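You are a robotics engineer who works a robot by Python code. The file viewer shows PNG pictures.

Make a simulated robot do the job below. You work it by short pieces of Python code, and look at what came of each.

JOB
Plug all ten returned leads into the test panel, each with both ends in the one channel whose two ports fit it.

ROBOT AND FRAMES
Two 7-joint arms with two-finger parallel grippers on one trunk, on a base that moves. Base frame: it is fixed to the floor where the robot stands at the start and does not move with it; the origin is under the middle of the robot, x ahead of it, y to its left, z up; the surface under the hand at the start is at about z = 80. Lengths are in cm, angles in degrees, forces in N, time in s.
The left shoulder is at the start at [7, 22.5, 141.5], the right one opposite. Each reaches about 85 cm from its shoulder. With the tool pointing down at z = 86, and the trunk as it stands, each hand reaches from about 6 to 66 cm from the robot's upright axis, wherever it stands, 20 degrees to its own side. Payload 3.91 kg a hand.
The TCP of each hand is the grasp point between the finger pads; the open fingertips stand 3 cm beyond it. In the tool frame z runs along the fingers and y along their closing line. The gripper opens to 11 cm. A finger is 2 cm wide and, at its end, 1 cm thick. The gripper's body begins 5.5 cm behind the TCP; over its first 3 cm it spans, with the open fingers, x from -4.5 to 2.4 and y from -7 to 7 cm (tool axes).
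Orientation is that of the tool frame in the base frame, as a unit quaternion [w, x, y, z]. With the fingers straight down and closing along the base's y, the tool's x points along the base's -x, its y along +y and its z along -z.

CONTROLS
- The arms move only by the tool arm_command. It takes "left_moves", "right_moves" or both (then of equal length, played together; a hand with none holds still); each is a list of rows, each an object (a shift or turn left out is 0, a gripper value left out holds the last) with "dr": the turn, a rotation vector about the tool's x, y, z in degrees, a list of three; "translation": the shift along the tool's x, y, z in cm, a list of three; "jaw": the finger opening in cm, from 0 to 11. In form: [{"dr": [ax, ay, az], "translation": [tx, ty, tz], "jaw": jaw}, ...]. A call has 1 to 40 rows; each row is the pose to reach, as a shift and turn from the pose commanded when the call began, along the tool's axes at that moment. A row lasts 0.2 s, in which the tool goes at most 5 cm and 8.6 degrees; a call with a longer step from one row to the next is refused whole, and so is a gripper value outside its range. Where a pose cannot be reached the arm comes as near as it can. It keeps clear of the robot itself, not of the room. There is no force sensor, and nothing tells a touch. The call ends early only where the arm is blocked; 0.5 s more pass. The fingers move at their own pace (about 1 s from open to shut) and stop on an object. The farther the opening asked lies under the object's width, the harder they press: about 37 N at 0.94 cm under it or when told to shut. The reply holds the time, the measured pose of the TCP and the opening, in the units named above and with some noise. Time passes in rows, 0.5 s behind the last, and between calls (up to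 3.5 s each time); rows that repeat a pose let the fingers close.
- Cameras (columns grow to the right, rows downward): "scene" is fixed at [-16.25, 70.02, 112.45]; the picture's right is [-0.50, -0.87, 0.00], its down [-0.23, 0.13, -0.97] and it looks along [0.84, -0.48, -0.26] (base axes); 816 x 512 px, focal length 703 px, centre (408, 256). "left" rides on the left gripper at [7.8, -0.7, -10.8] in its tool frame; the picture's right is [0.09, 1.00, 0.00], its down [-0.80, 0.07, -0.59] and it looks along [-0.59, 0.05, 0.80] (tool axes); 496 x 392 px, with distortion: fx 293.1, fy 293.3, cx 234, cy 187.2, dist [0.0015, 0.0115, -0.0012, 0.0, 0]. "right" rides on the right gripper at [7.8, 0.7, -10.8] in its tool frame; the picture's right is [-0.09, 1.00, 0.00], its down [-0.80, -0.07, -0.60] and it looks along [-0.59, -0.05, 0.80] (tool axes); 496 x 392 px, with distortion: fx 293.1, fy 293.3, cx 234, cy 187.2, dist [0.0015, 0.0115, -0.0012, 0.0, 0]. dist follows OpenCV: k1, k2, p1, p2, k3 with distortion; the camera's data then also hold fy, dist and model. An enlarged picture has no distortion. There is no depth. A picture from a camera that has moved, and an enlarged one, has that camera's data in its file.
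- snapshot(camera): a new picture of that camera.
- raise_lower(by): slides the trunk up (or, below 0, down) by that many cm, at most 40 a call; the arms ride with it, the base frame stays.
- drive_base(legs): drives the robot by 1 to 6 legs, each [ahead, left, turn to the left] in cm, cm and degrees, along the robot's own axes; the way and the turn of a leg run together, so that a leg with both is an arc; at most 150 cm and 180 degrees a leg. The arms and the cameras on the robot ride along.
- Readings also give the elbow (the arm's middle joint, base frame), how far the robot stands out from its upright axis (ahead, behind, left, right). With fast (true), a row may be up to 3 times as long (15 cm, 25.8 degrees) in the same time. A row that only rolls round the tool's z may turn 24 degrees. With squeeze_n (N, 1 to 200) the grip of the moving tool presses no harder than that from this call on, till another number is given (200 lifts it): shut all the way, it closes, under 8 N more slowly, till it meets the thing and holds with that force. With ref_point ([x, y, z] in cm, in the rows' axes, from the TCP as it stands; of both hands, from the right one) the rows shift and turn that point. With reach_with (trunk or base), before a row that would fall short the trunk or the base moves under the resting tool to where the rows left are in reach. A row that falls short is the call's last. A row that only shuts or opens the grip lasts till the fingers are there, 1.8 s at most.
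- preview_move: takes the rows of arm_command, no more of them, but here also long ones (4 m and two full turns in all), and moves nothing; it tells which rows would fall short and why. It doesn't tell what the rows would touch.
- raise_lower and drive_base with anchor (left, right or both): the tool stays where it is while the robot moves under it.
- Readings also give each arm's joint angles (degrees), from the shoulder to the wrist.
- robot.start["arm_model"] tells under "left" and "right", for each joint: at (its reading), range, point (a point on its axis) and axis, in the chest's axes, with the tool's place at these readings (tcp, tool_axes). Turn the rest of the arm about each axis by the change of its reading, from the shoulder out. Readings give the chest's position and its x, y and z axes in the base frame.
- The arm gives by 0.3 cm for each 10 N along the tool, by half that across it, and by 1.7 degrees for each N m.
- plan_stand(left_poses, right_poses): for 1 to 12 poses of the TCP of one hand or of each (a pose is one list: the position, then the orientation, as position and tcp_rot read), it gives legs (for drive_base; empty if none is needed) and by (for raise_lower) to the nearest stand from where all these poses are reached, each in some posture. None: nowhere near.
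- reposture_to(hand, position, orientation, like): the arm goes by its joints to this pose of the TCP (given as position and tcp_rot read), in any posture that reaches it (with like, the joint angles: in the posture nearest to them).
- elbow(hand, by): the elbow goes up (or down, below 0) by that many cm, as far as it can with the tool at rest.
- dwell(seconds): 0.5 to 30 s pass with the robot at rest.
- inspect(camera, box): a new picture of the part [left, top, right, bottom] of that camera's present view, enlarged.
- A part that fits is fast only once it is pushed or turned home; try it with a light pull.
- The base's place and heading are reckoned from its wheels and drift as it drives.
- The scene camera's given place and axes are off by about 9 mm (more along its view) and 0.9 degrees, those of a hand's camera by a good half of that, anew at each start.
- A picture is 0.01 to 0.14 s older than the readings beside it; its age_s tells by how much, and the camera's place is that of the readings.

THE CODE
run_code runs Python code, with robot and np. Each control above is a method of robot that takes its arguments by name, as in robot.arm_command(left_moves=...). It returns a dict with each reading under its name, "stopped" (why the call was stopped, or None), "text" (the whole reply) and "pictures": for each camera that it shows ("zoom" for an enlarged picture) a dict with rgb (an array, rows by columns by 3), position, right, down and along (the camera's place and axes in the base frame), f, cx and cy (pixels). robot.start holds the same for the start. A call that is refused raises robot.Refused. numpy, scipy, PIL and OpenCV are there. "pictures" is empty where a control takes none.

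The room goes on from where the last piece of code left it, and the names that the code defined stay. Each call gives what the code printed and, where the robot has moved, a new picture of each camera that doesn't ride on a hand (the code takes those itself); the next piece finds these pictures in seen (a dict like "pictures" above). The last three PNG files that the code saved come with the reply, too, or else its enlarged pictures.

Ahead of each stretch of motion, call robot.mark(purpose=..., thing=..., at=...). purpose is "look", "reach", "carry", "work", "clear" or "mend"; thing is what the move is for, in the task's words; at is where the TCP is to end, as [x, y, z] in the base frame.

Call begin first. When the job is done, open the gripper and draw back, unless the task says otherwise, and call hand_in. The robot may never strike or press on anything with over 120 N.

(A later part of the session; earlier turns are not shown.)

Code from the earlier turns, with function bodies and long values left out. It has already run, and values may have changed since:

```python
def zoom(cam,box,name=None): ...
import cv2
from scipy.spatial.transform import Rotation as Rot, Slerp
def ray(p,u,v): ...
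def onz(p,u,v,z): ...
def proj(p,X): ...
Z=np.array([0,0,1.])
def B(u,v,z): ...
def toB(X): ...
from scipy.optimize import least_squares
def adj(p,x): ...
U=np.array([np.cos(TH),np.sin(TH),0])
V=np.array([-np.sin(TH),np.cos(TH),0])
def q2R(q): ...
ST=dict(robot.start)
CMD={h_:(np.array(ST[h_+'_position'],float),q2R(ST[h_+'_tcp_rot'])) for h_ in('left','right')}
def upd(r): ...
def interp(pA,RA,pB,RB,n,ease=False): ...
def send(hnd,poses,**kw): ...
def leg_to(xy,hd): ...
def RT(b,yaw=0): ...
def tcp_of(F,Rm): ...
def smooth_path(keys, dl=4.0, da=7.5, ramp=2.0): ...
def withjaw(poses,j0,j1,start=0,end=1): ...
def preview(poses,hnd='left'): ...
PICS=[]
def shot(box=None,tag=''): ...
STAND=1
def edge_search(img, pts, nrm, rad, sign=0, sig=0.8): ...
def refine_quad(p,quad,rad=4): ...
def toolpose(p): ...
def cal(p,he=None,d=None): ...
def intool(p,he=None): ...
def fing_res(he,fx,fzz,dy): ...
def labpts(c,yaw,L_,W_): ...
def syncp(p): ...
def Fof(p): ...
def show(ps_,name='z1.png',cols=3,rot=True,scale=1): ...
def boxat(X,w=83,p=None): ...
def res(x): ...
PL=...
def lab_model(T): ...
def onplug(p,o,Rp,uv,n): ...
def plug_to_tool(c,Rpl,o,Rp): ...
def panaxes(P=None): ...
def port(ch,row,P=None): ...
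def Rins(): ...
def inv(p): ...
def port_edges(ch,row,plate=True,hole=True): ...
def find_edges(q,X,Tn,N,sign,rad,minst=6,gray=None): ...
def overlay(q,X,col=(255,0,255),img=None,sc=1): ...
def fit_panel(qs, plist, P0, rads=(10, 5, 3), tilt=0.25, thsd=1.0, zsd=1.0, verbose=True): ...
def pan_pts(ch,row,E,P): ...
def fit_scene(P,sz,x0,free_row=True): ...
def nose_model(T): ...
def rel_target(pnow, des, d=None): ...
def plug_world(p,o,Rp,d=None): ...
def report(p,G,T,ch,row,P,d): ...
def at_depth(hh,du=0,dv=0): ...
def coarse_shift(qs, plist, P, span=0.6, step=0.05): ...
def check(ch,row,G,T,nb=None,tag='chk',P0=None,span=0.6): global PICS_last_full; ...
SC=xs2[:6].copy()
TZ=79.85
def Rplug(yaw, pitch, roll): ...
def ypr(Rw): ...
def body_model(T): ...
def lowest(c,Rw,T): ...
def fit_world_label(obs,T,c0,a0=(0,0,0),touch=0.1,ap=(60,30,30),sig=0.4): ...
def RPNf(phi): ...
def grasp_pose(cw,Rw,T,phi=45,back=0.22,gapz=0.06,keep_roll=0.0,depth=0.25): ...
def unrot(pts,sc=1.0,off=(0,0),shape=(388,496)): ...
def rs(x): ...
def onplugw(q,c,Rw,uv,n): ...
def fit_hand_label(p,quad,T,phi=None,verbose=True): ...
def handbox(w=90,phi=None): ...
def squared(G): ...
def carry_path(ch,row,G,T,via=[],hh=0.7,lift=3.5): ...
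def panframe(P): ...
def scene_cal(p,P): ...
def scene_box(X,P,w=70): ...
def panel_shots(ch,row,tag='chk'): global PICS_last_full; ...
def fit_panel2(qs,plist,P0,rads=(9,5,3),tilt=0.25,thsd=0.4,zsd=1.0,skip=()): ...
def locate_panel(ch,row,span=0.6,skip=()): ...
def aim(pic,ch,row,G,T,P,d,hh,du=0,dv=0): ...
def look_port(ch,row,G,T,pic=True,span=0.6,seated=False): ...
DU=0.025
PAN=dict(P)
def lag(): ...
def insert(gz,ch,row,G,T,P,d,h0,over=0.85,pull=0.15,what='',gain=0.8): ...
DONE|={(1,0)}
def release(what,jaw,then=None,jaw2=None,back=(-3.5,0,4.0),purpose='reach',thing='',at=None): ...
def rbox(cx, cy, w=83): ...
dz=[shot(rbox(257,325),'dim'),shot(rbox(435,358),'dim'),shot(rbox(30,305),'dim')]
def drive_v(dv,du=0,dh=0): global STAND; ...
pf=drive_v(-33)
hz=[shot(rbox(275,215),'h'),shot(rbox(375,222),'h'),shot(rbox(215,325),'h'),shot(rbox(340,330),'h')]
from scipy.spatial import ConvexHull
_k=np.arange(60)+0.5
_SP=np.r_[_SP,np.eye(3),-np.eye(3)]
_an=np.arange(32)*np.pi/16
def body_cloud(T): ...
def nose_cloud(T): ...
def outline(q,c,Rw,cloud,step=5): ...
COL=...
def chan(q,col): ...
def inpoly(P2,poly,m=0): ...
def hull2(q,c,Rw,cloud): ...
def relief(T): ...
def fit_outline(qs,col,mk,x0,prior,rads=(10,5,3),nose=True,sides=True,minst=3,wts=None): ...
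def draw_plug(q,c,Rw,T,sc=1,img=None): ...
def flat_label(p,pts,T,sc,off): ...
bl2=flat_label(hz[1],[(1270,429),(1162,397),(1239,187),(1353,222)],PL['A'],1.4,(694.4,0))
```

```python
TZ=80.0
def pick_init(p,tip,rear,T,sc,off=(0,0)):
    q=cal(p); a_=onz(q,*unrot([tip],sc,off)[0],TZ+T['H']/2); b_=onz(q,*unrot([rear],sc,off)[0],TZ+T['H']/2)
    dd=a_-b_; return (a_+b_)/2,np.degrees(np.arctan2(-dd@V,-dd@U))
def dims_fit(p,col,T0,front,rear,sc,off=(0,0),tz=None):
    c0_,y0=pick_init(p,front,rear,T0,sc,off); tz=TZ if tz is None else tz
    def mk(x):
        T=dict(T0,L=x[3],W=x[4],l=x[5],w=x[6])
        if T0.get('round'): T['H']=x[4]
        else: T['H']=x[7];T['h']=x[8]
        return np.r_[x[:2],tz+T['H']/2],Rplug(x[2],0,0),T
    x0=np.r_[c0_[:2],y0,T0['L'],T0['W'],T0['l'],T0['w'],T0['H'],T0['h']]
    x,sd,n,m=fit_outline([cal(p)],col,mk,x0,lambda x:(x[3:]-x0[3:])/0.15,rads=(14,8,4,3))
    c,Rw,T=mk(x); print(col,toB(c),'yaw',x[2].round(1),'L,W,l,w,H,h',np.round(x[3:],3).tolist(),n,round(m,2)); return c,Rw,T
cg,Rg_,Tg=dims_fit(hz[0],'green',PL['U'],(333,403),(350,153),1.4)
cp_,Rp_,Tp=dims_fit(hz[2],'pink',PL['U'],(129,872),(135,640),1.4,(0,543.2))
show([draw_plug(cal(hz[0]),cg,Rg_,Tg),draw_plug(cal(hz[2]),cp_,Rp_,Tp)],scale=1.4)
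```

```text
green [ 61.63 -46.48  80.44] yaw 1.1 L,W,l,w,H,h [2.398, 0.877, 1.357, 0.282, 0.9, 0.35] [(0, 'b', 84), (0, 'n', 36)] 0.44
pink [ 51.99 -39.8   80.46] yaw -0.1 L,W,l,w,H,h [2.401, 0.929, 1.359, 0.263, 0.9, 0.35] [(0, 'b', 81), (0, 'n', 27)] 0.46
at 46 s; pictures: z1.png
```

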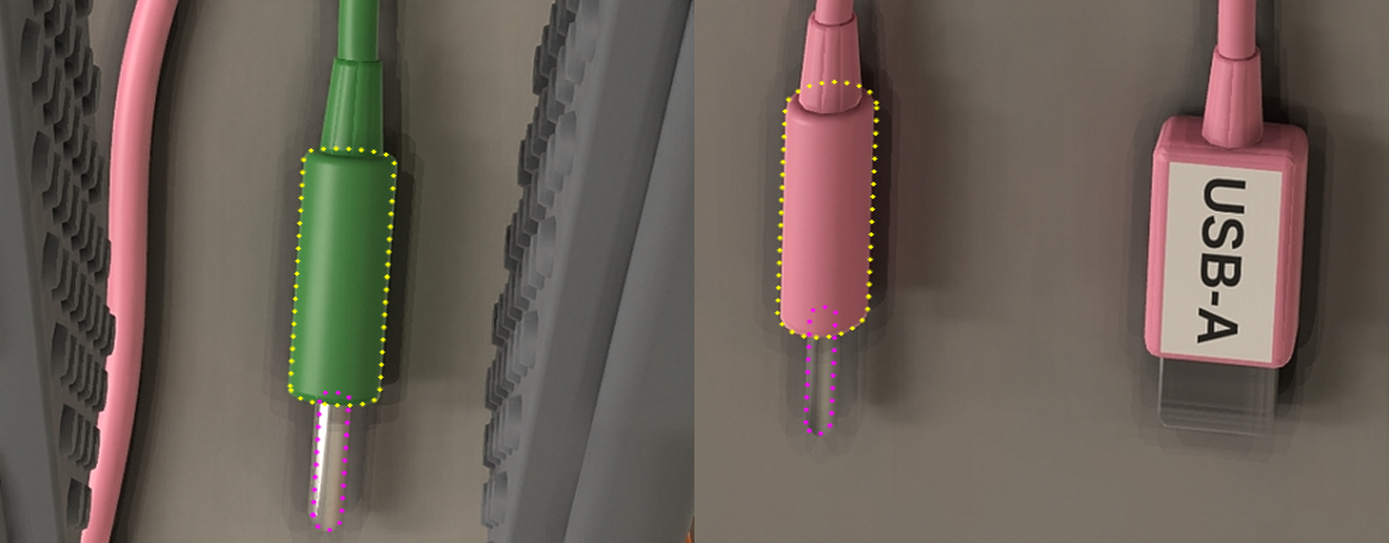

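```python
PL['U'].update(L=2.4,W=0.9,H=0.9,l=1.37); T=PL['U']; PHI=45
Fg,Rg=grasp_pose(cg,Rg_,T,PHI,back=0.3,gapz=0.03); print(toB(Fg))
tg=rel_target(hz[0],(tcp_of(Fg,Rg),Rg))
robot.mark(purpose='reach',thing='green lead, first AUDIO plug',at=list(tg[0]))
path=withjaw(smooth_path([CMD['left'],(tg[0]+3*Z,tg[1]),tg],dl=3),2.4,1.7,0,0.5); print(preview(path))
r=send('left',path)
def fit_hand_outline(gz,col,T,G0,pitch_sd=3.0,n_sd=0.3,sides=True,rads=(14,8,4,3),y_sd=0.3,yaw_sd=3,verbose=True):
    o0,R0_=G0
    def mk(x): return o0+R0_@x[:3],R0_@Rot.from_rotvec(np.radians([0,x[3],x[4]])).as_matrix(),T
    x,sd,n,m=fit_outline([intool(gz)],col,mk,np.zeros(5),lambda x:[x[1]/y_sd,x[2]/n_sd,x[3]/pitch_sd,x[4]/yaw_sd],rads=rads,sides=sides)
    o,Rp,_=mk(x); RN=RPNf(PHI)
    if verbose: print('  plug centre - F (p,w,n):',np.round(Rp.T@(o-[0,0,3]),3).tolist(),'roll,pitch,yaw',np.degrees(Rot.from_matrix(RN.T@Rp).as_rotvec()),'sd',sd,n,round(m,2))
    return o,Rp
def expect(cw,Rw,Fg,Rg): return Rg.T@(cw-tcp_of(Fg,Rg)),Rg.T@Rw
gz=shot(handbox(100),'g'); print('  camTCP err',toB(toolpose(gz)[0]-CMD['left'][0]))
G0=expect(cg,Rg_,Fg,Rg); print(G0[1].T@(G0[0]-[0,0,3]))
G=fit_hand_outline(gz,'green',T,G0,pitch_sd=0.3,rads=(25,12,6,3))
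sA=zoom('scene',[565,205,645,255])
show([draw_plug(intool(gz),*G,T)[::-1,::-1],sA['rgb'][100:488,160:656]],rot=False,scale=1.4)
```

```text
[ 61.44 -46.48  80.74]
every row is in reach
t 47.2 stopped None | err [ 0.28 -0.54  0.06] [ 0.03 -0.02  0.3 ] gap 1.69 q [56.2, 47.3, -102.3, 42.5, -69.9, 50.4, 147.4]
  camTCP err [-0.04 -0.66  0.07]
[-0.19  0.   -0.3 ]
  plug centre - F (p,w,n): [-0.095, 0.107, -0.756] roll,pitch,yaw [ 0.   -0.29 -0.52] sd [0.01 0.   0.04 0.28 0.05] [(0, 'b', 101), (0, 'n', 43)] 0.36
at 47 s; pictures: scene, z1.png
```

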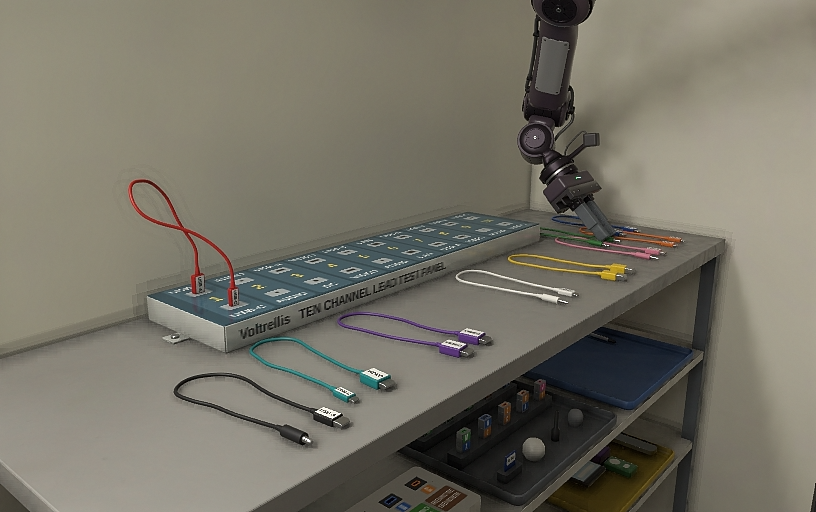

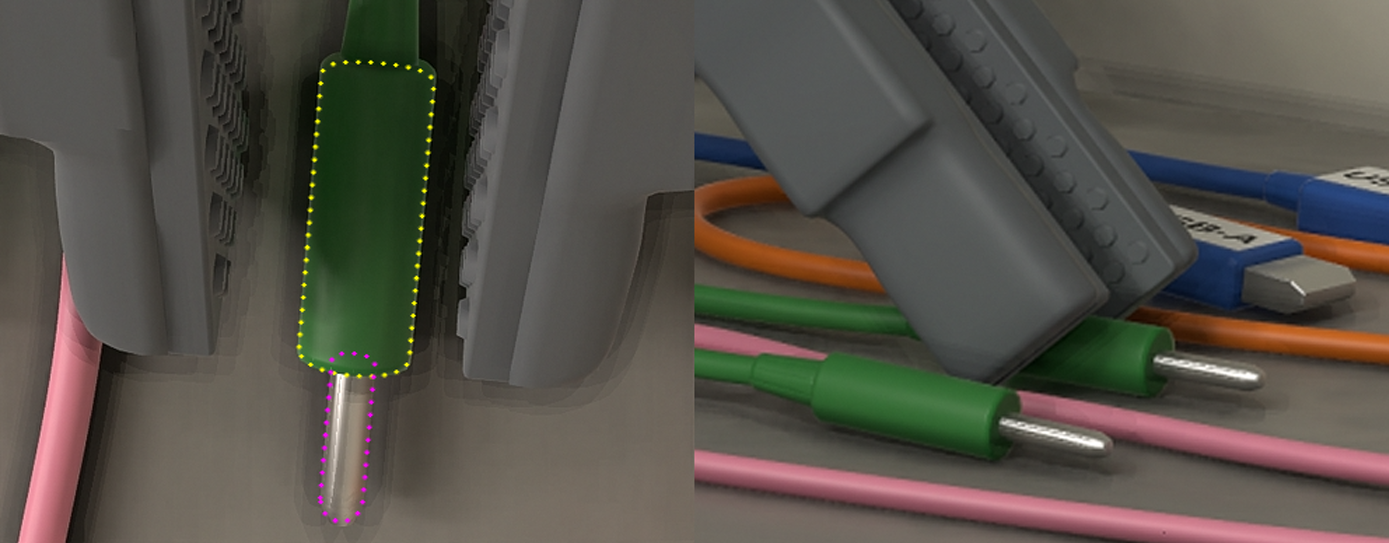

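```python
def chan(q,col):
    im=cv2.GaussianBlur(q['rgb'].astype(np.float32),(0,0),0.6).astype(float)
    if col=='white': return 60*np.log(im.mean(2)+10)
    if col=='black': return -60*np.log(im.mean(2)+10)
    k=np.array(COL[col],float); k-=k.mean(); k/=np.linalg.norm(k)
    ratio=(im@k)/(im.mean(2)+8); ref=(np.array(COL[col])@k)/(np.mean(COL[col])+8)
    return 100*np.tanh(ratio/ref*1.3)
G=fit_hand_outline(gz,'green',T,G0,pitch_sd=0.3,rads=(25,12,6,3))
cc=chan(gz,'green'); cc=np.repeat(np.clip(cc*2+40,0,255).astype(np.uint8)[...,None],3,2)
show([draw_plug(intool(gz),*G,T),cc,np.clip(gz['rgb']*2.2,0,255).astype(np.uint8)])
```

```text
plug centre - F (p,w,n): [-0.062, 0.105, -0.858] roll,pitch,yaw [ 0.   -0.55 -0.52] sd [0.01 0.   0.04 0.34 0.06] [(0, 'b', 101), (0, 'n', 44)] 0.45
at 47 s; pictures: z1.png
```

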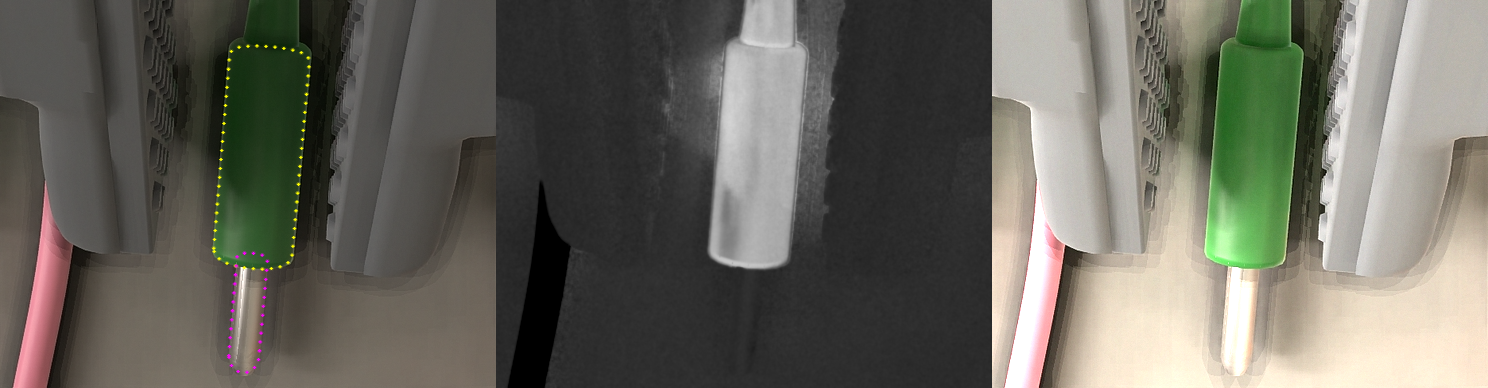

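```python
def fit_hand_outline(gz,col,T,G0,pitch_sd=3.0,n_sd=0.3,sides=True,rads=(14,8,4,3),y_sd=0.3,yaw_sd=3,verbose=True):
    o0,R0_=G0
    def mk(x):
        T2=dict(T,W=T['W']+x[5],w=T['w']+x[6])
        return o0+R0_@x[:3],R0_@Rot.from_rotvec(np.radians([0,x[3],x[4]])).as_matrix(),T2
    x,sd,n,m=fit_outline([intool(gz)],col,mk,np.zeros(7),lambda x:[x[1]/y_sd,x[2]/n_sd,x[3]/pitch_sd,x[4]/yaw_sd,x[5]/0.05,x[6]/0.05],rads=rads,sides=sides)
    o,Rp,_=mk(x); RN=RPNf(PHI)
    if verbose: print('  plug centre - F (p,w,n):',np.round(Rp.T@(o-[0,0,3]),3).tolist(),'roll,pitch,yaw',np.degrees(Rot.from_matrix(RN.T@Rp).as_rotvec()),'dW,dw',x[5:],'sd',sd[:5],n,round(m,2))
    return o,Rp
G=fit_hand_outline(gz,'green',T,G0,pitch_sd=0.3,rads=(14,8,4,3))
pf=shot(None,'g'); PICS_last_full=pf
zb=shot(boxat(bl2[:3],90),'g'); q=cal(zb)
qd=refine_quad(zb,proj(q,bl2[:3]+lab_model(PL['A'])@Rplug(bl2[3],0,0).T)[0],25); qd=refine_quad(zb,qd,4)
b2=flat_label(zb,unrot(qd),PL['A'],1,(0,0)); print('F',toB(Fof(gz)))
show([draw_plug(intool(gz),*G,T),zb,pf])
```

```text
plug centre - F (p,w,n): [-0.23, 0.109, -0.334] roll,pitch,yaw [ 0.    0.16 -0.48] dW,dw [-0.03 -0.  ] sd [0.02 0.   0.05 0.29 0.05] [(0, 'b', 104), (0, 'n', 44)] 0.24
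  label [ 61.71 -56.53  80.32] yaw -13.1 table z 79.923 res 1.4
F [ 61.43 -46.52  80.64]
at 47 s; pictures: z1.png
```

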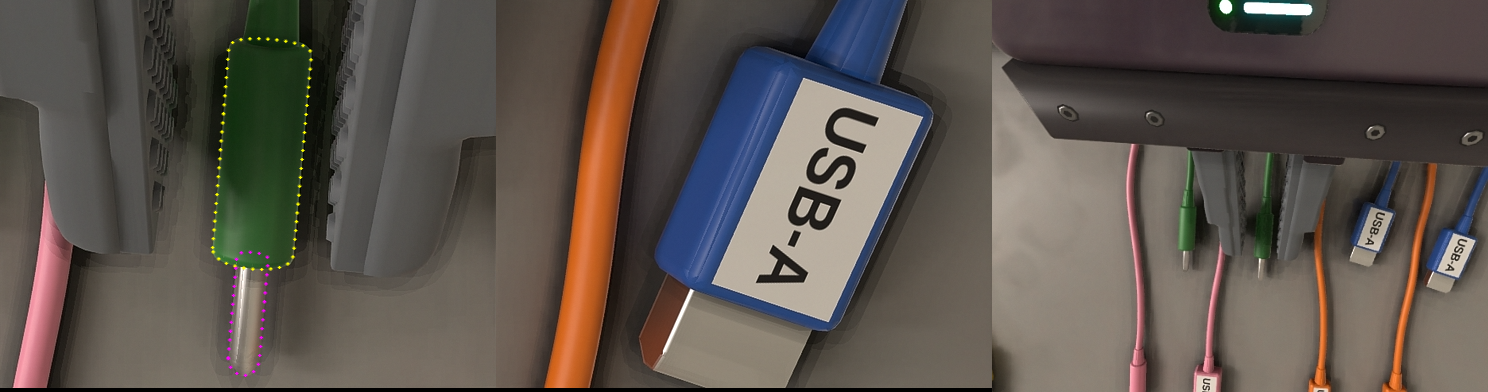

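```python
p0,Ra=CMD['left']; p1=p0+B(0,-0.08,-0.02)
r=send('left',[(p1,Ra,1.5),(p1,Ra,0)])
gz=shot(handbox(100),'g'); G=fit_hand_outline(gz,'green',T,(G[0]*[1,0,1],RPNf(45)),pitch_sd=1,rads=(10,6,4,3))
gz0=gz
Rl=RT(10); top=(tcp_of(B(66,-42,106),Rl),Rl)
path=smooth_path([CMD['left'],(p1+B(1,0,6),Ra),top]); print(len(path),preview(path))
show([draw_plug(intool(gz),*G,T)],scale=1.3)
```

```text
t 48.9 stopped None | err [ 0.13 -0.57  0.24] [-0.13  0.06  0.23] gap 0.71 q [56.1, 47.1, -102.3, 42.5, -70.0, 50.5, 147.4]
  plug centre - F (p,w,n): [-0.284, -0.019, -0.061] roll,pitch,yaw [ 0.   -7.   -0.48] dW,dw [-0.14 -0.07] sd [0.03 0.   0.08 2.16 0.06] [(0, 'b', 96), (0, 'n', 39)] 0.59
11 left hand would fall short: row 7, 8, 9, 10, 11 (row 7: joint 5, 7 at its end (1 is at the shoulder); short by 1.9 cm and 5.0 degrees; another posture of the arm reaches the last pose; with reach_with the robot looks for a place from which the rows are in reach)
at 49 s; pictures: scene, z1.png
```

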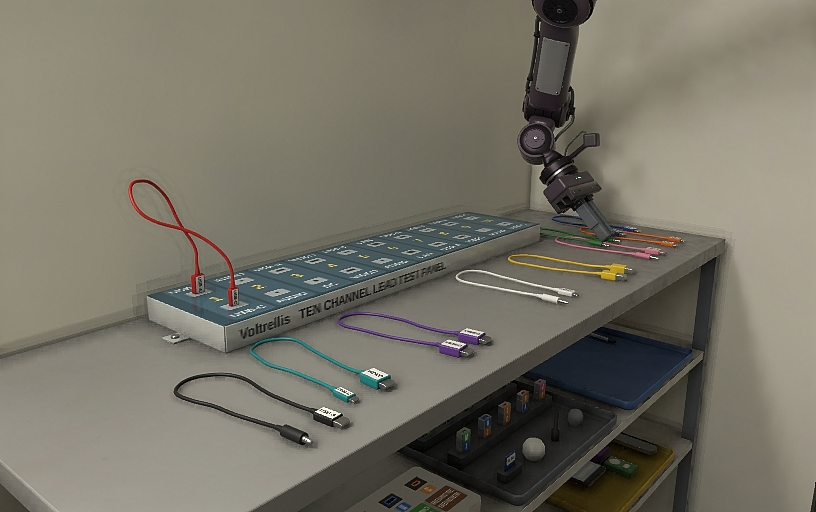

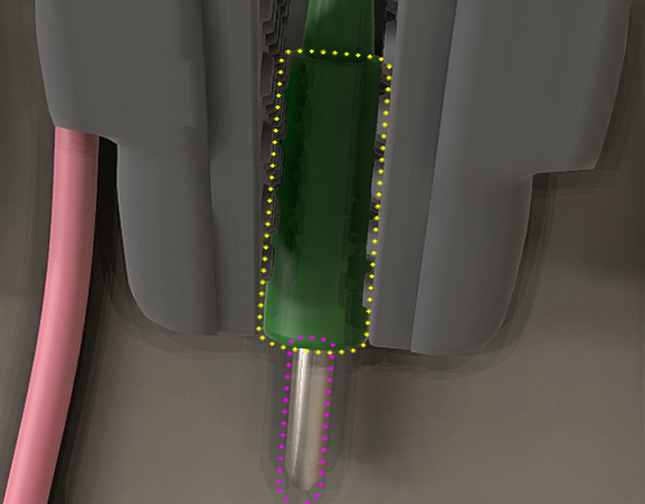

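```python
G=(np.array([0,0,3.])+RPNf(45)@[-0.23,0,-0.31],RPNf(45))
for (u_,v_,z_,b_) in ((66,-42,99,-45),(66,-42,99,-25),(66,-42,99,0),(66,-36,99,0),(68,-36,99,15),(68,-30,99,15),(72,-36,99,30),(66,-36,104,-20)):
    Rl=RT(b_); top=(tcp_of(B(u_,v_,z_),Rl),Rl)
    path=smooth_path([CMD['left'],(p1+B(1,0,6),Ra),top]); print((u_,v_,z_,b_),len(path),preview(path)[:110])
```

```text
(66, -42, 99, -45) 7 every row is in reach
(66, -42, 99, -25) 7 every row is in reach
(66, -42, 99, 0) 10 left hand would fall short: row 7, 8, 9, 10 (row 7: joint 7 at its end (1 is at the shoulder); short by 0.7 cm
(66, -36, 99, 0) 10 left hand would fall short: row 7, 9, 10 (row 7: joint 7 at its end (1 is at the shoulder); short by 0.7 cm an
(68, -36, 99, 15) 12 left hand would fall short: row 8, 9, 10, 11, 12 (row 8: joint 7 at its end (1 is at the shoulder); short by 1
(68, -30, 99, 15) 12 every row is in reach
(72, -36, 99, 30) 14 left hand would fall short: row 8, 10, 11, 12, 13, 14 (row 8: joint 7 at its end (1 is at the shoulder); short
(66, -36, 104, -20) 9 every row is in reach
at 49 s; pictures: scene
```

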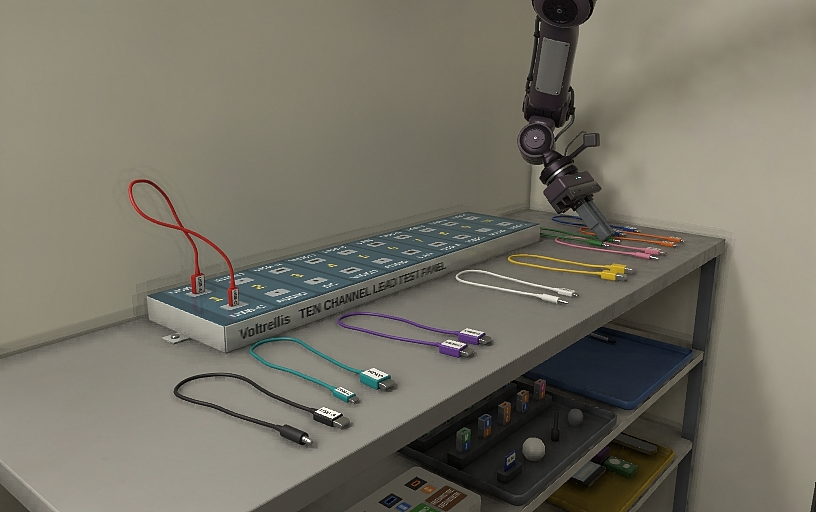

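```python
Rl=RT(-20); top=(tcp_of(B(65,-37,104),Rl),Rl)
path=smooth_path([CMD['left'],(p1+B(1,0,6),Ra),top],dl=3.3); print(preview(path))
robot.mark(purpose='carry',thing='green lead, first AUDIO plug to channel 2',at=list(plug_to_tool(port(2,1)+Z*1.2,Rins(),*G)[0]))
r=send('left',path)
pf=shot(None,'c'); PICS_last_full=pf
sB=zoom('scene',[470,60,740,280])
show([pf['rgb'][::-1,::-1],sB['rgb']],rot=False)
```

```text
every row is in reach
t 51.5 stopped None | err [ 0.06 -0.5   0.18] [-0.11 -0.    0.61] gap 0.71 q [56.7, 97.4, -65.0, 109.8, -84.3, 20.7, 170.2]
at 52 s; pictures: scene, z1.png
```

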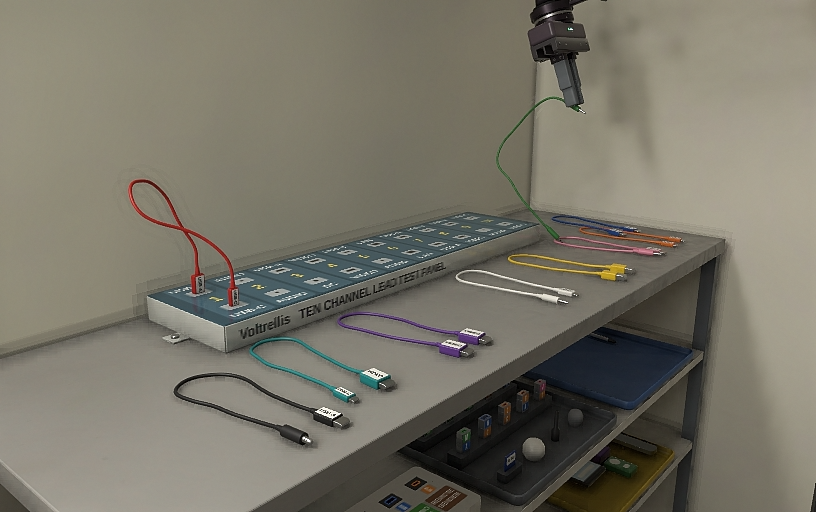

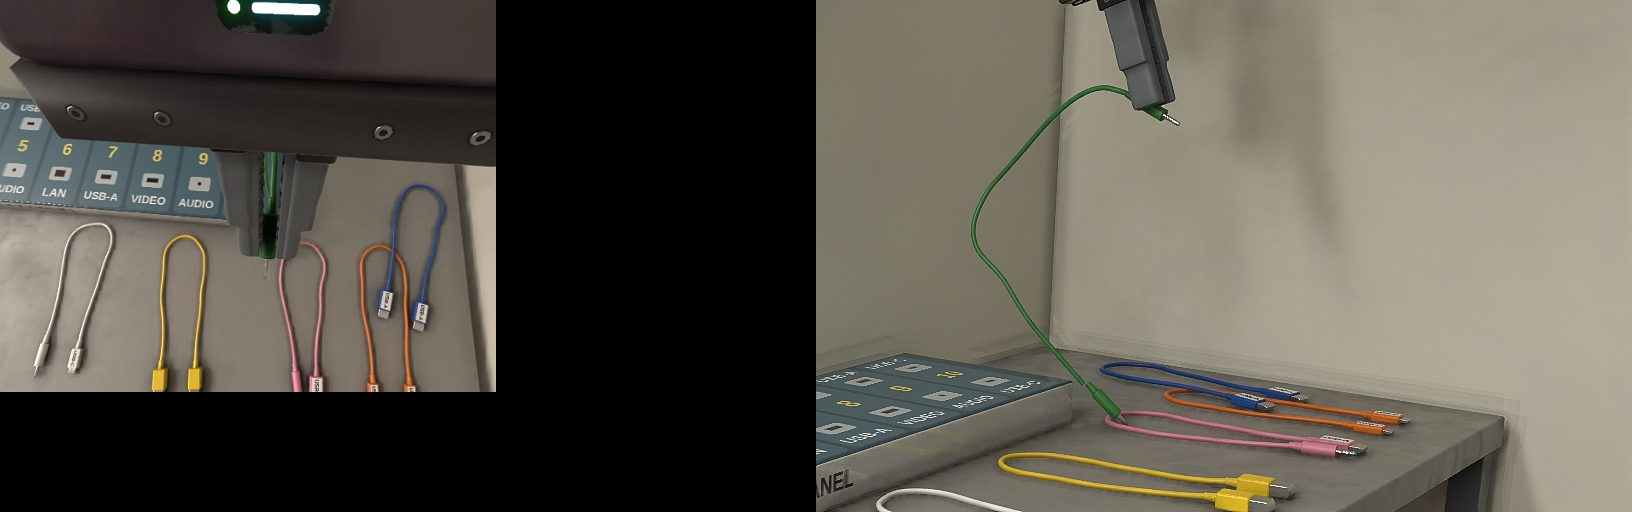

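```python
def trunk(by):
    r=robot.raise_lower(by=by); upd(r); CMD['left']=(CMD['left'][0]+by*Z,CMD['left'][1]); print('trunk',r['chest position'],r['stopped'],r['left_joint angles'])
trunk(9)
sB=zoom('scene',[440,20,740,280],'z1.png')
```

```text
trunk [22.98, -19.04, 143.65] None [51.4, 97.8, -59.8, 110.1, -83.8, 21.5, 170.5]
at 57 s; pictures: scene, z1.png
```

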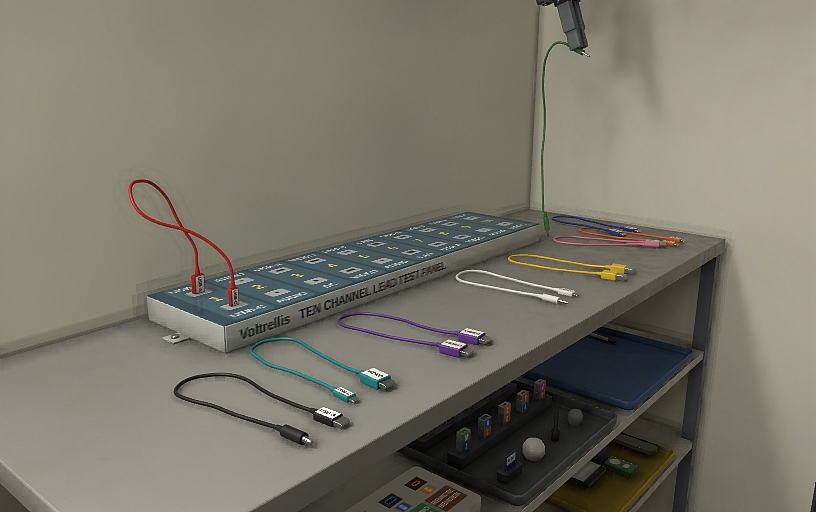

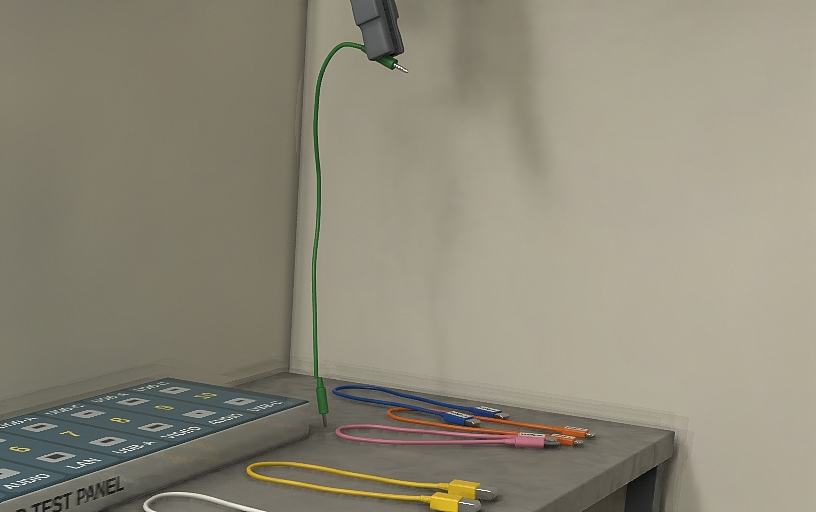

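```python
q=adj(sB,SC); dd=ray(q,325,427)
for uu in(68,70,72): print(toB(q['position']+dd*(uu-q['position']@U)/(dd@U)))
Rl=RT(-20); p0,Ra=CMD['left']
path=smooth_path([CMD['left'],(tcp_of(B(61,-35,114),Rl),Rl),(tcp_of(B(55,-21,114),Rl),Rl)],dl=3); print(len(path),preview(path))
```

```text
[ 68.   -37.3   81.31]
[ 70.   -40.93  80.31]
[ 72.   -44.56  79.32]
9 left hand would fall short: row 3 (row 3: joint 5, 7 at its end (1 is at the shoulder); short by 2.9 cm and 1.0 degrees; another posture of the arm reaches the last pose; with reach_with the robot looks for a place from which the rows are in reach)
at 60 s; pictures: scene
```

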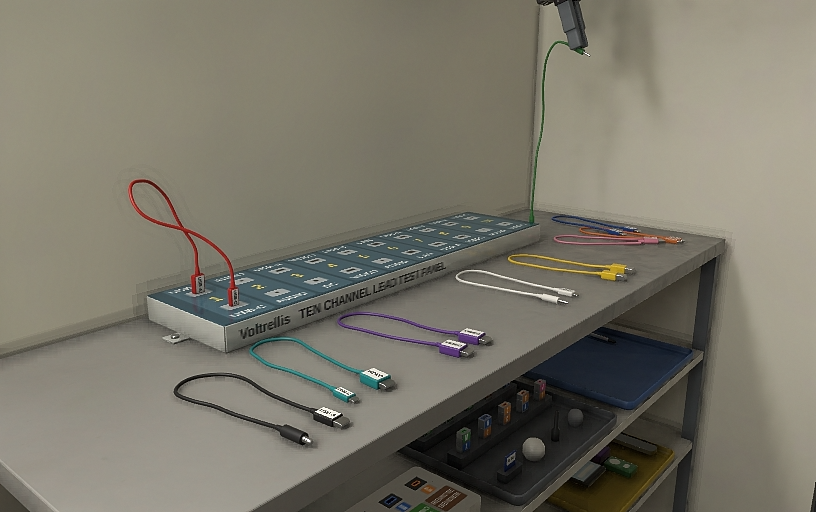

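```python
for keys in ([(64,-36,118,-20,-12),(56,-21,118,-20,-5)],[(63,-36,118,-25,-20),(56,-21,118,-25,-10)],[(65,-35,118,-20,-15),(58,-20,118,-20,0)],[(63,-36,117.5,-35,-15),(56,-21,118,-35,0)]):
    path=smooth_path([CMD['left']]+[(tcp_of(B(*k[:3]),RT(*k[3:])),RT(*k[3:])) for k in keys],dl=3); print(keys,len(path),preview(path)[:150])
```

```text
[(64, -36, 118, -20, -12), (56, -21, 118, -20, -5)] 10 every row is in reach
[(63, -36, 118, -25, -20), (56, -21, 118, -25, -10)] 11 every row is in reach
[(65, -35, 118, -20, -15), (58, -20, 118, -20, 0)] 10 every row is in reach
[(63, -36, 117.5, -35, -15), (56, -21, 118, -35, 0)] 11 every row is in reach
at 64 s; pictures: scene
```

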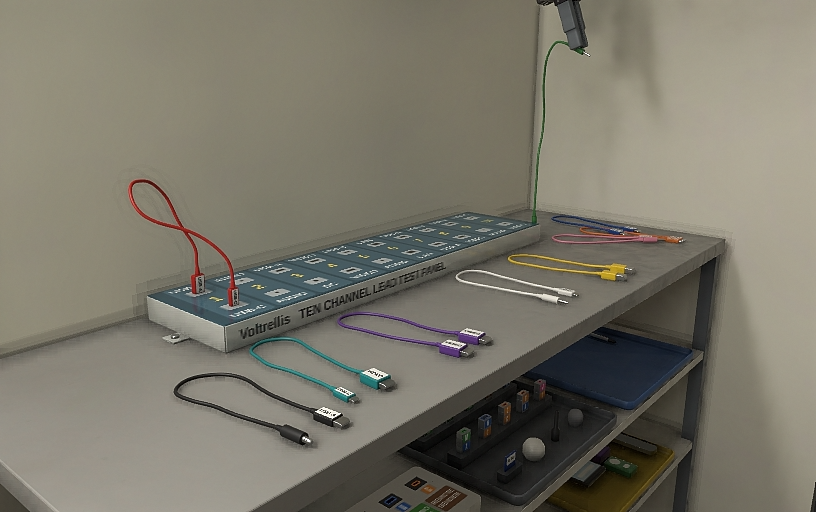

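```python
def K(u_,v_,z_,b_,y_=0): Rm=RT(b_,y_); return (tcp_of(B(u_,v_,z_),Rm),Rm)
path=smooth_path([CMD['left'],K(64,-36,118,-20,-12),K(55,-21,117,-20,-5)],dl=3,ramp=5.5); print(len(path))
r=send('left',path)
sB=zoom('scene',[440,20,740,330])
pf=drive_v(22.5,0.3); PICS_last_full=pf
sC=zoom('scene',[340,20,740,350])
show([sB,sC],rot=False,scale=0.8)
```

```text
14
t 67.1 stopped None | err [-0.08 -0.62  0.14] [-0.43  0.27  0.  ] gap 0.71 q [51.0, 140.2, -71.0, 142.1, -69.0, 30.5, 159.3]
drive [-20.6   9.1   0. ] t 69.4 stopped None robot [ 15.35  -3.04 143.55] [15.29, 2.18, -47.1] F [ 55.12   0.92 117.13] q [51.1, 140.5, -71.2, 142.3, -68.8, 30.4, 159.6]
at 69 s; pictures: scene, z1.png
```

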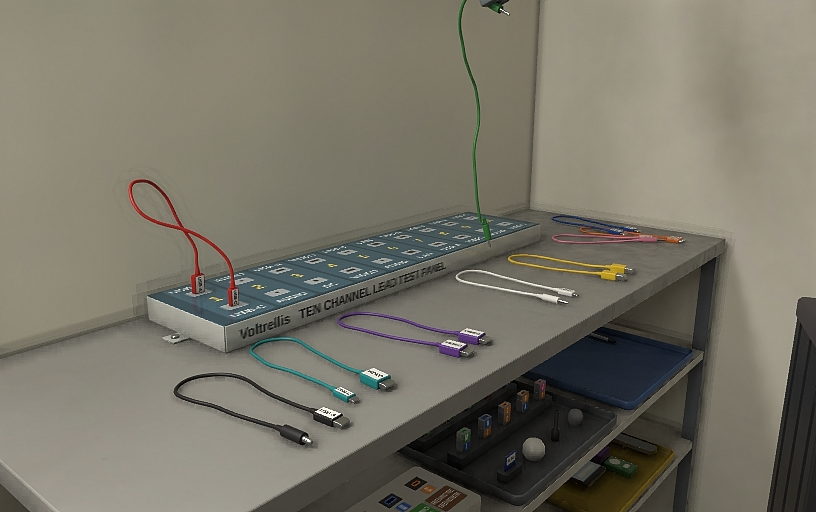

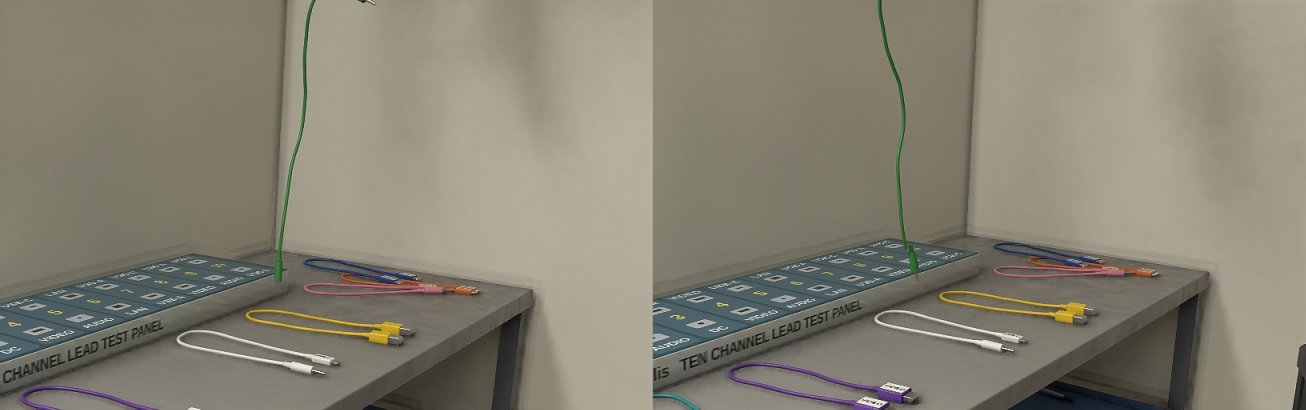

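```python
PAN.update(z=83.35)
def hover_pose(ch,row,G,T,hh,yaw=0):
    pf_=shot(None,'b'); bias=toolpose(pf_)[0]-CMD['left'][0]
    h_=plug_to_tool(port(ch,row)+Z*(T['L']/2+T['l']+hh),Rot.from_euler('z',yaw,degrees=True).as_matrix()@Rins(),*G); return (h_[0]-bias,h_[1])
hov=hover_pose(2,1,G,T,1.3)
path=smooth_path([CMD['left'],K(57.5,4,110,-18,-3),K(66,11,101.5,5),K(77.5,16.5,93,36),(hov[0]+2*Z,hov[1]),hov],dl=3.5,ramp=3); print(len(path),preview(path))
r=send('left',path)
pf,P,d,qq,pl_=locate_panel(2,1,span=1.5)
gz=shot(handbox(110),'g')
sB=zoom('scene',[100,150,520,400],'z2.png')
show([pf,gz],scale=1.4)
```

```text
16 every row is in reach
t 77.5 stopped None | err [-0.12 -0.75 -0.11] [-0.4   0.24  0.  ] gap 0.71 q [25.2, 78.9, -136.5, 78.7, 34.0, -42.4, 161.0]
  camTCP err [-0.43 -0.38 -0.  ] [-0.38  0.3  -0.05]
  panel {'th': 20.64, 'u0': 74.89, 'v0': 23.44, 'z': 83.34} tilt [0.04 0.14] med 0.71 [(2, 1, 48), (1, 1, 24), (3, 1, 60)]
at 78 s; pictures: scene, z2.png, z1.png
```

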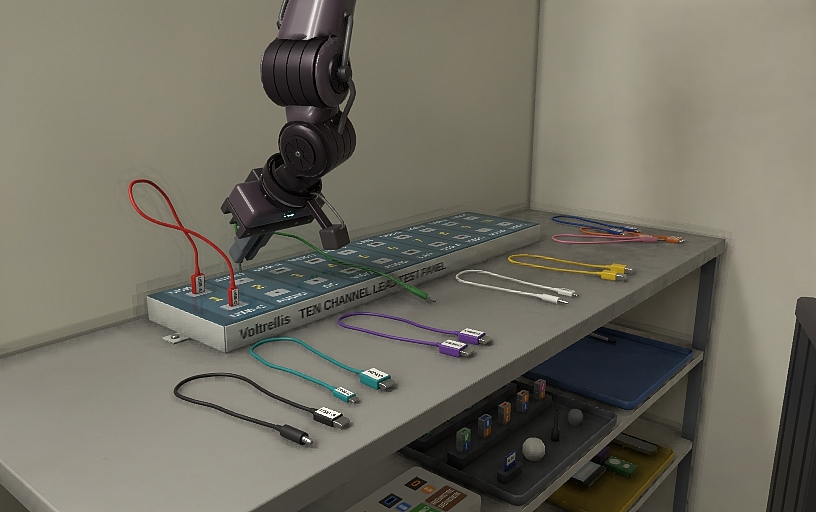

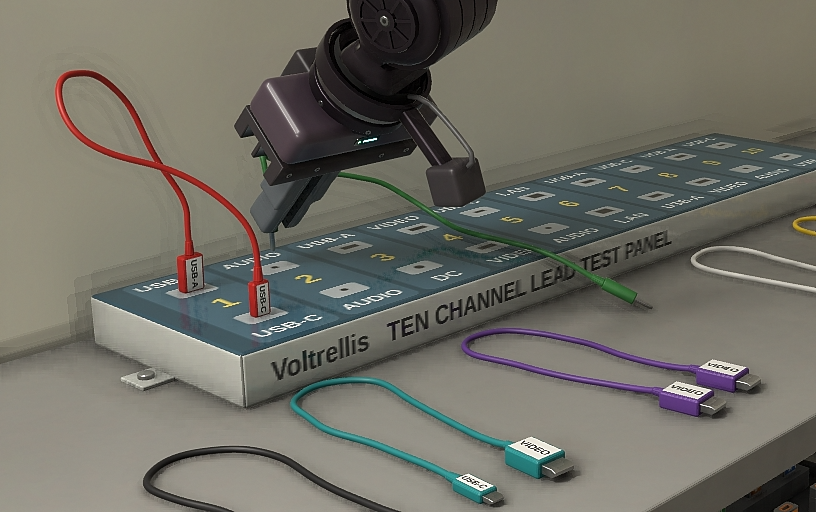

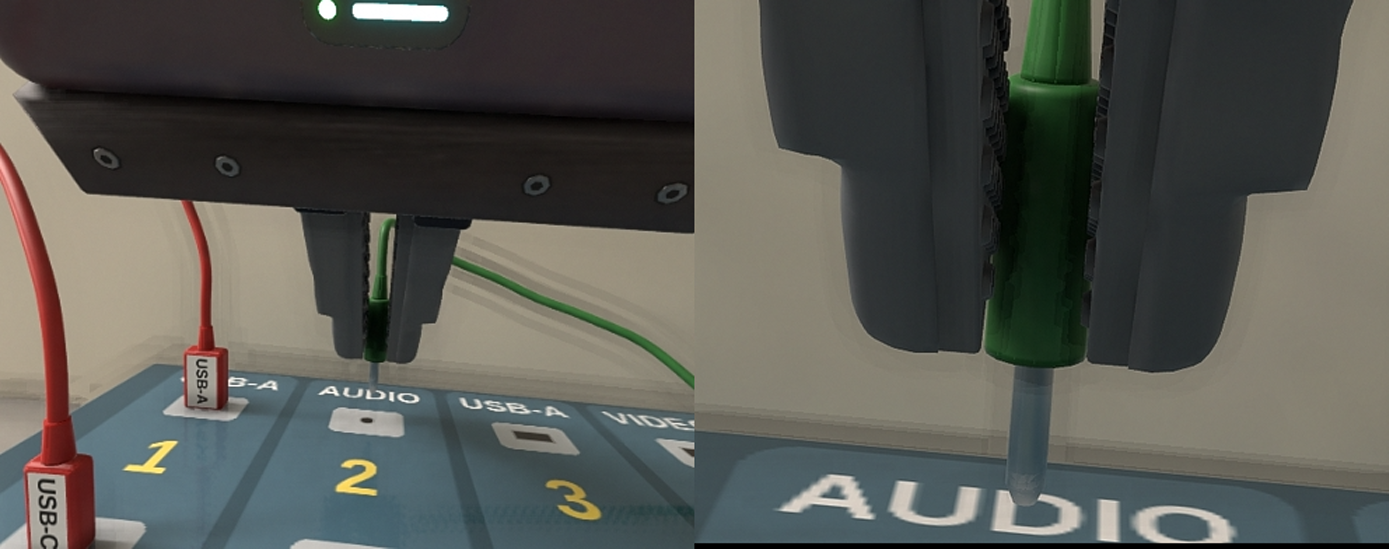

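```python
PAN=dict(P)
def views_round(ch,row,G,T,P,d,gz,hh=0.8):
    c,Rw=plug_world(gz,*G,d); tip=c+Rw[:,0]*(T['L']/2+T['l'])
    s1=zoom('scene',scene_box(tip+0.4*Z,P,68)); return scene_cal(s1,P),adj(cal(gz),d),c,Rw
qs_,qh_,c,Rw=views_round(2,1,G,T,P,d,gz); report(gz,G,T,2,1,P,d)
def draw_all(q,c,Rw,T,P,ch,row,sc=2):
    return overlay(q,pan_pts(ch,row,port_edges(ch,row),P)[0],img=draw_plug(q,c,Rw,T,sc),col=(0,255,0),sc=sc)
show([draw_all(qs_,c,Rw,T,P,2,1)[200:900,516:1116],draw_all(qh_,c,Rw,T,P,2,1)[::-1,::-1][76:776,196:796]],rot=False)
```

```text
tip - port (u,v,z): 0.268 -0.126 1.125  turn about u,v,z [-0.21  0.55 -0.26]
at 82 s; pictures: z1.png
```

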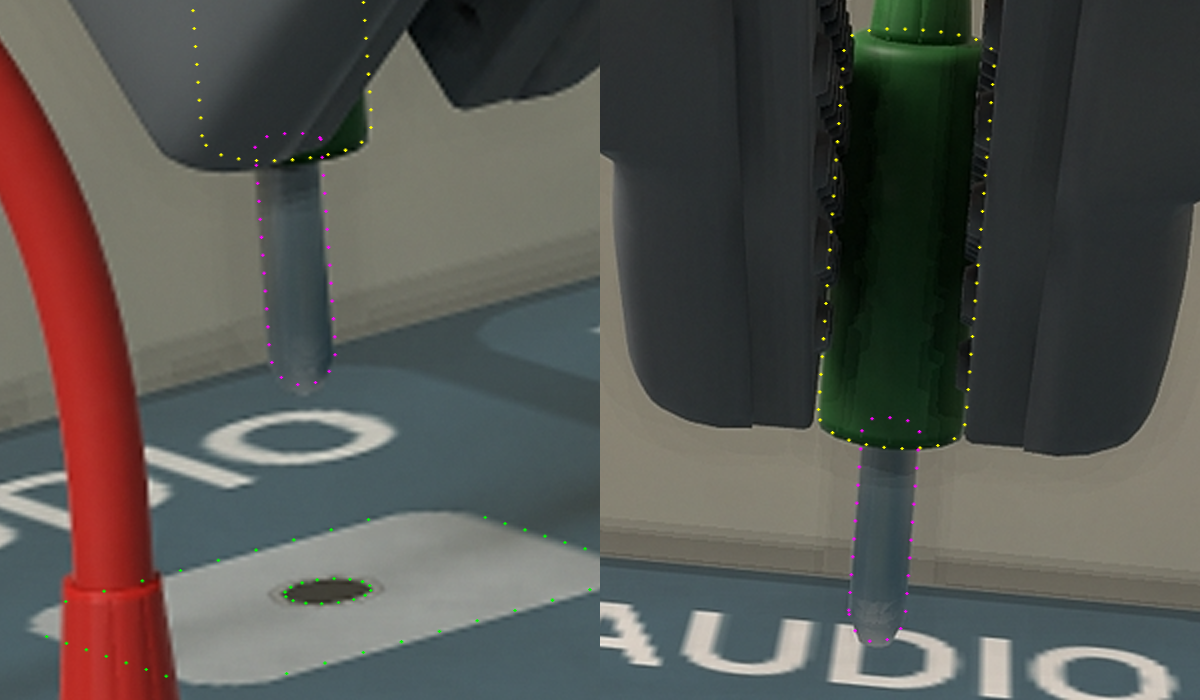

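```python
PL['U']['l']=1.4; T=PL['U']
def tip_err(pic,G,T,ch,row,P,d):
    c,Rw=plug_world(pic,*G,d); e=c+Rw[:,0]*(T['L']/2+T['l'])-port(ch,row,P); Uu,Vv=panaxes(P); return np.array([e@Uu+DU,e@Vv,e[2]])
def insert(gz,ch,row,G,T,P,d,h0,over=0.85,pull=0.22,what='',gain=0.8,first=-0.45):
    l0=lag(); p0,Ra=CMD['left']
    full=aim(gz,ch,row,G,T,P,d,h0); dl=(full[0]-p0); dl[2]=0
    def at(hh):
        t_=aim(gz,ch,row,G,T,P,d,hh); return t_[0]-(1-gain)*dl,t_[1]
    stage=[at(min(h0,0.15)),at(-0.1),at(first)]
    hs=np.linspace(first,-T['l']-over,int(np.ceil((T['l']+over+first)/0.5))+1)[1:]
    home=[at(h_) for h_ in hs]+[at(hs[-1])]; back=[at(-T['l']-0.2),at(-T['l']+pull)]
    robot.mark(purpose='work',thing=what,at=list(at(-T['l'])[0]))
    send('left',stage); l1=lag(); print('  lag change',l1-l0)
    if l1[2]-l0[2]>0.36: print('NOT ENTERED'); return False,l0
    send('left',home); l2=lag(); print('  lag change',l2-l0)
    s_a=zoom('scene',scene_box(port(ch,row,P)+1.0*Z,P,80)); h_a=shot(boxat(port(ch,row,P)+0.9*Z,100,PICS[-1]))
    if l2[2]-l0[2]>over+0.25:
        print('NOT HOME'); show([h_a['rgb'][::-1,::-1],s_a['rgb'][62:450,160:656]],rot=False); return False,l0
    send('left',back); l3=lag(); print('  lag change',l3-l0)
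    s_b=zoom('scene',scene_box(port(ch,row,P)+1.0*Z,P,80)); h_b=shot(boxat(port(ch,row,P)+0.9*Z,100,PICS[-1]))
    show([h_a['rgb'][::-1,::-1][:,60:436],h_b['rgb'][::-1,::-1][:,60:436],s_a['rgb'][62:450,220:596],s_b['rgb'][62:450,220:596]],cols=4,rot=False)
    return True,l0
tg=aim(gz,2,1,G,T,P,d,0.25); print(toB(tg[0]-CMD['left'][0]))
r=send('left',interp(*CMD['left'],*tg,2))
pf,P,d,qq,pl_=locate_panel(2,1); gz=shot(handbox(110),'g'); e=tip_err(gz,G,T,2,1,P,d); print('tip err',e)
if np.abs(e[:2]).max()<0.2:
    PAN=dict(P); ok,l0=insert(gz,2,1,G,T,P,d,e[2],what='green lead, first AUDIO plug pressed into channel 2')
    pf,P2,d2,qq,pl_=locate_panel(2,1,skip=[(2,1)]); print('tip',tip_err(pf,G,T,2,1,P2,d2))
```

```text
[-0.33  0.1  -0.87]
t 86.1 stopped None | err [-0.15 -0.78 -0.06] [-0.27  0.52  0.07] gap 0.71 q [20.4, 77.1, -131.5, 77.1, 32.9, -43.6, 161.7]
  camTCP err [-0.64 -0.63 -0.11] [-0.33  0.46  0.09]
  panel {'th': 20.22, 'u0': 74.68, 'v0': 23.92, 'z': 83.38} tilt [ 0.26 -0.17] med 0.71 [(2, 1, 47), (2, 0, 37), (1, 1, 24), (1, 0, 22), (3, 1, 47)]
tip err [-0.09 -0.07  0.2 ]
t 87.6 stopped None | err [-0.31 -0.75  0.01] [-0.18 -0.15  0.08] gap 0.71 q [15.5, 76.0, -127.0, 75.2, 34.1, -43.5, 161.1]
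  lag change [-0.09  0.08  0.05]
t 88.7 stopped None | err [-0.34 -0.73  0.67] [ 0.25 -1.    0.34] gap 0.71 q [7.9, 74.1, -118.2, 71.6, 33.7, -42.9, 160.4]
  lag change [-0.04  0.09  0.76]
t 89.5 stopped None | err [-0.24 -0.71 -0.2 ] [-0.2   0.33  0.24] gap 0.71 q [8.4, 75.7, -117.9, 73.7, 33.3, -41.8, 159.4]
  lag change [-0.03  0.07 -0.17]
  camTCP err [-0.59 -0.61 -0.36] [-0.22  0.44  0.31]
  panel {'th': 20.46, 'u0': 74.75, 'v0': 23.56, 'z': 83.28} tilt [ 0.13 -0.05] med 0.61 [(2, 1, 13), (2, 0, 41), (1, 1, 24), (1, 0, 21), (3, 1, 60), (3, 0, 35)]
tip [ 0.02  0.   -1.39]
at 90 s; pictures: scene, z1.png
```

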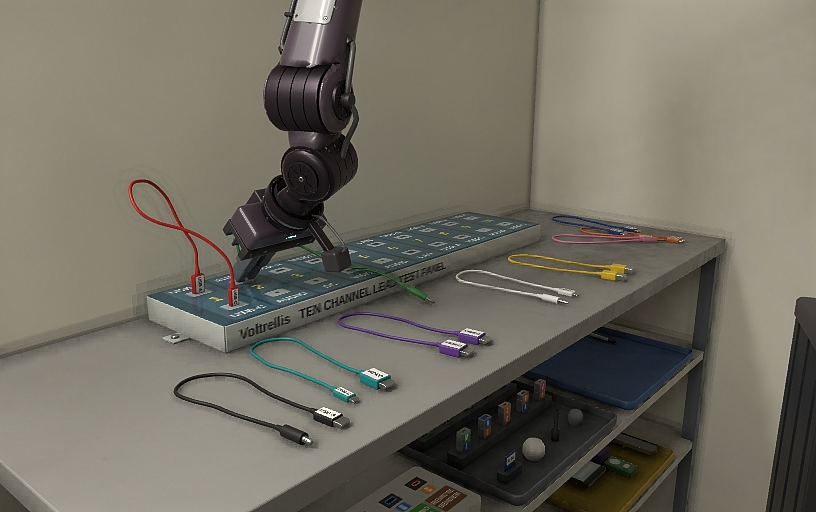

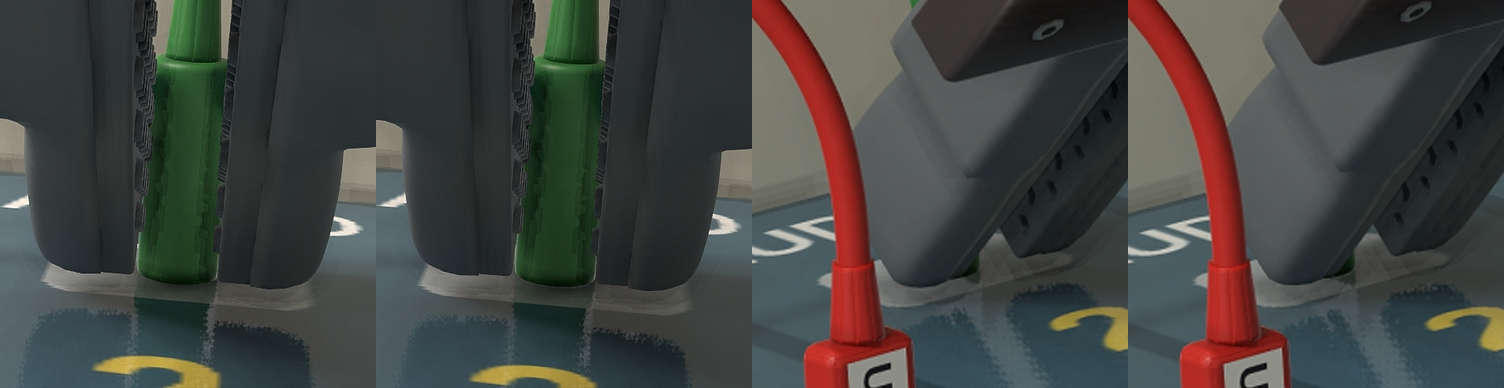

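```python
DONE|={(2,1)}; TZ=PAN['z']-3.45
sA=zoom('scene',[385,270,455,314],'z1.png')
```

```text
at 94 s; pictures: z1.png
```

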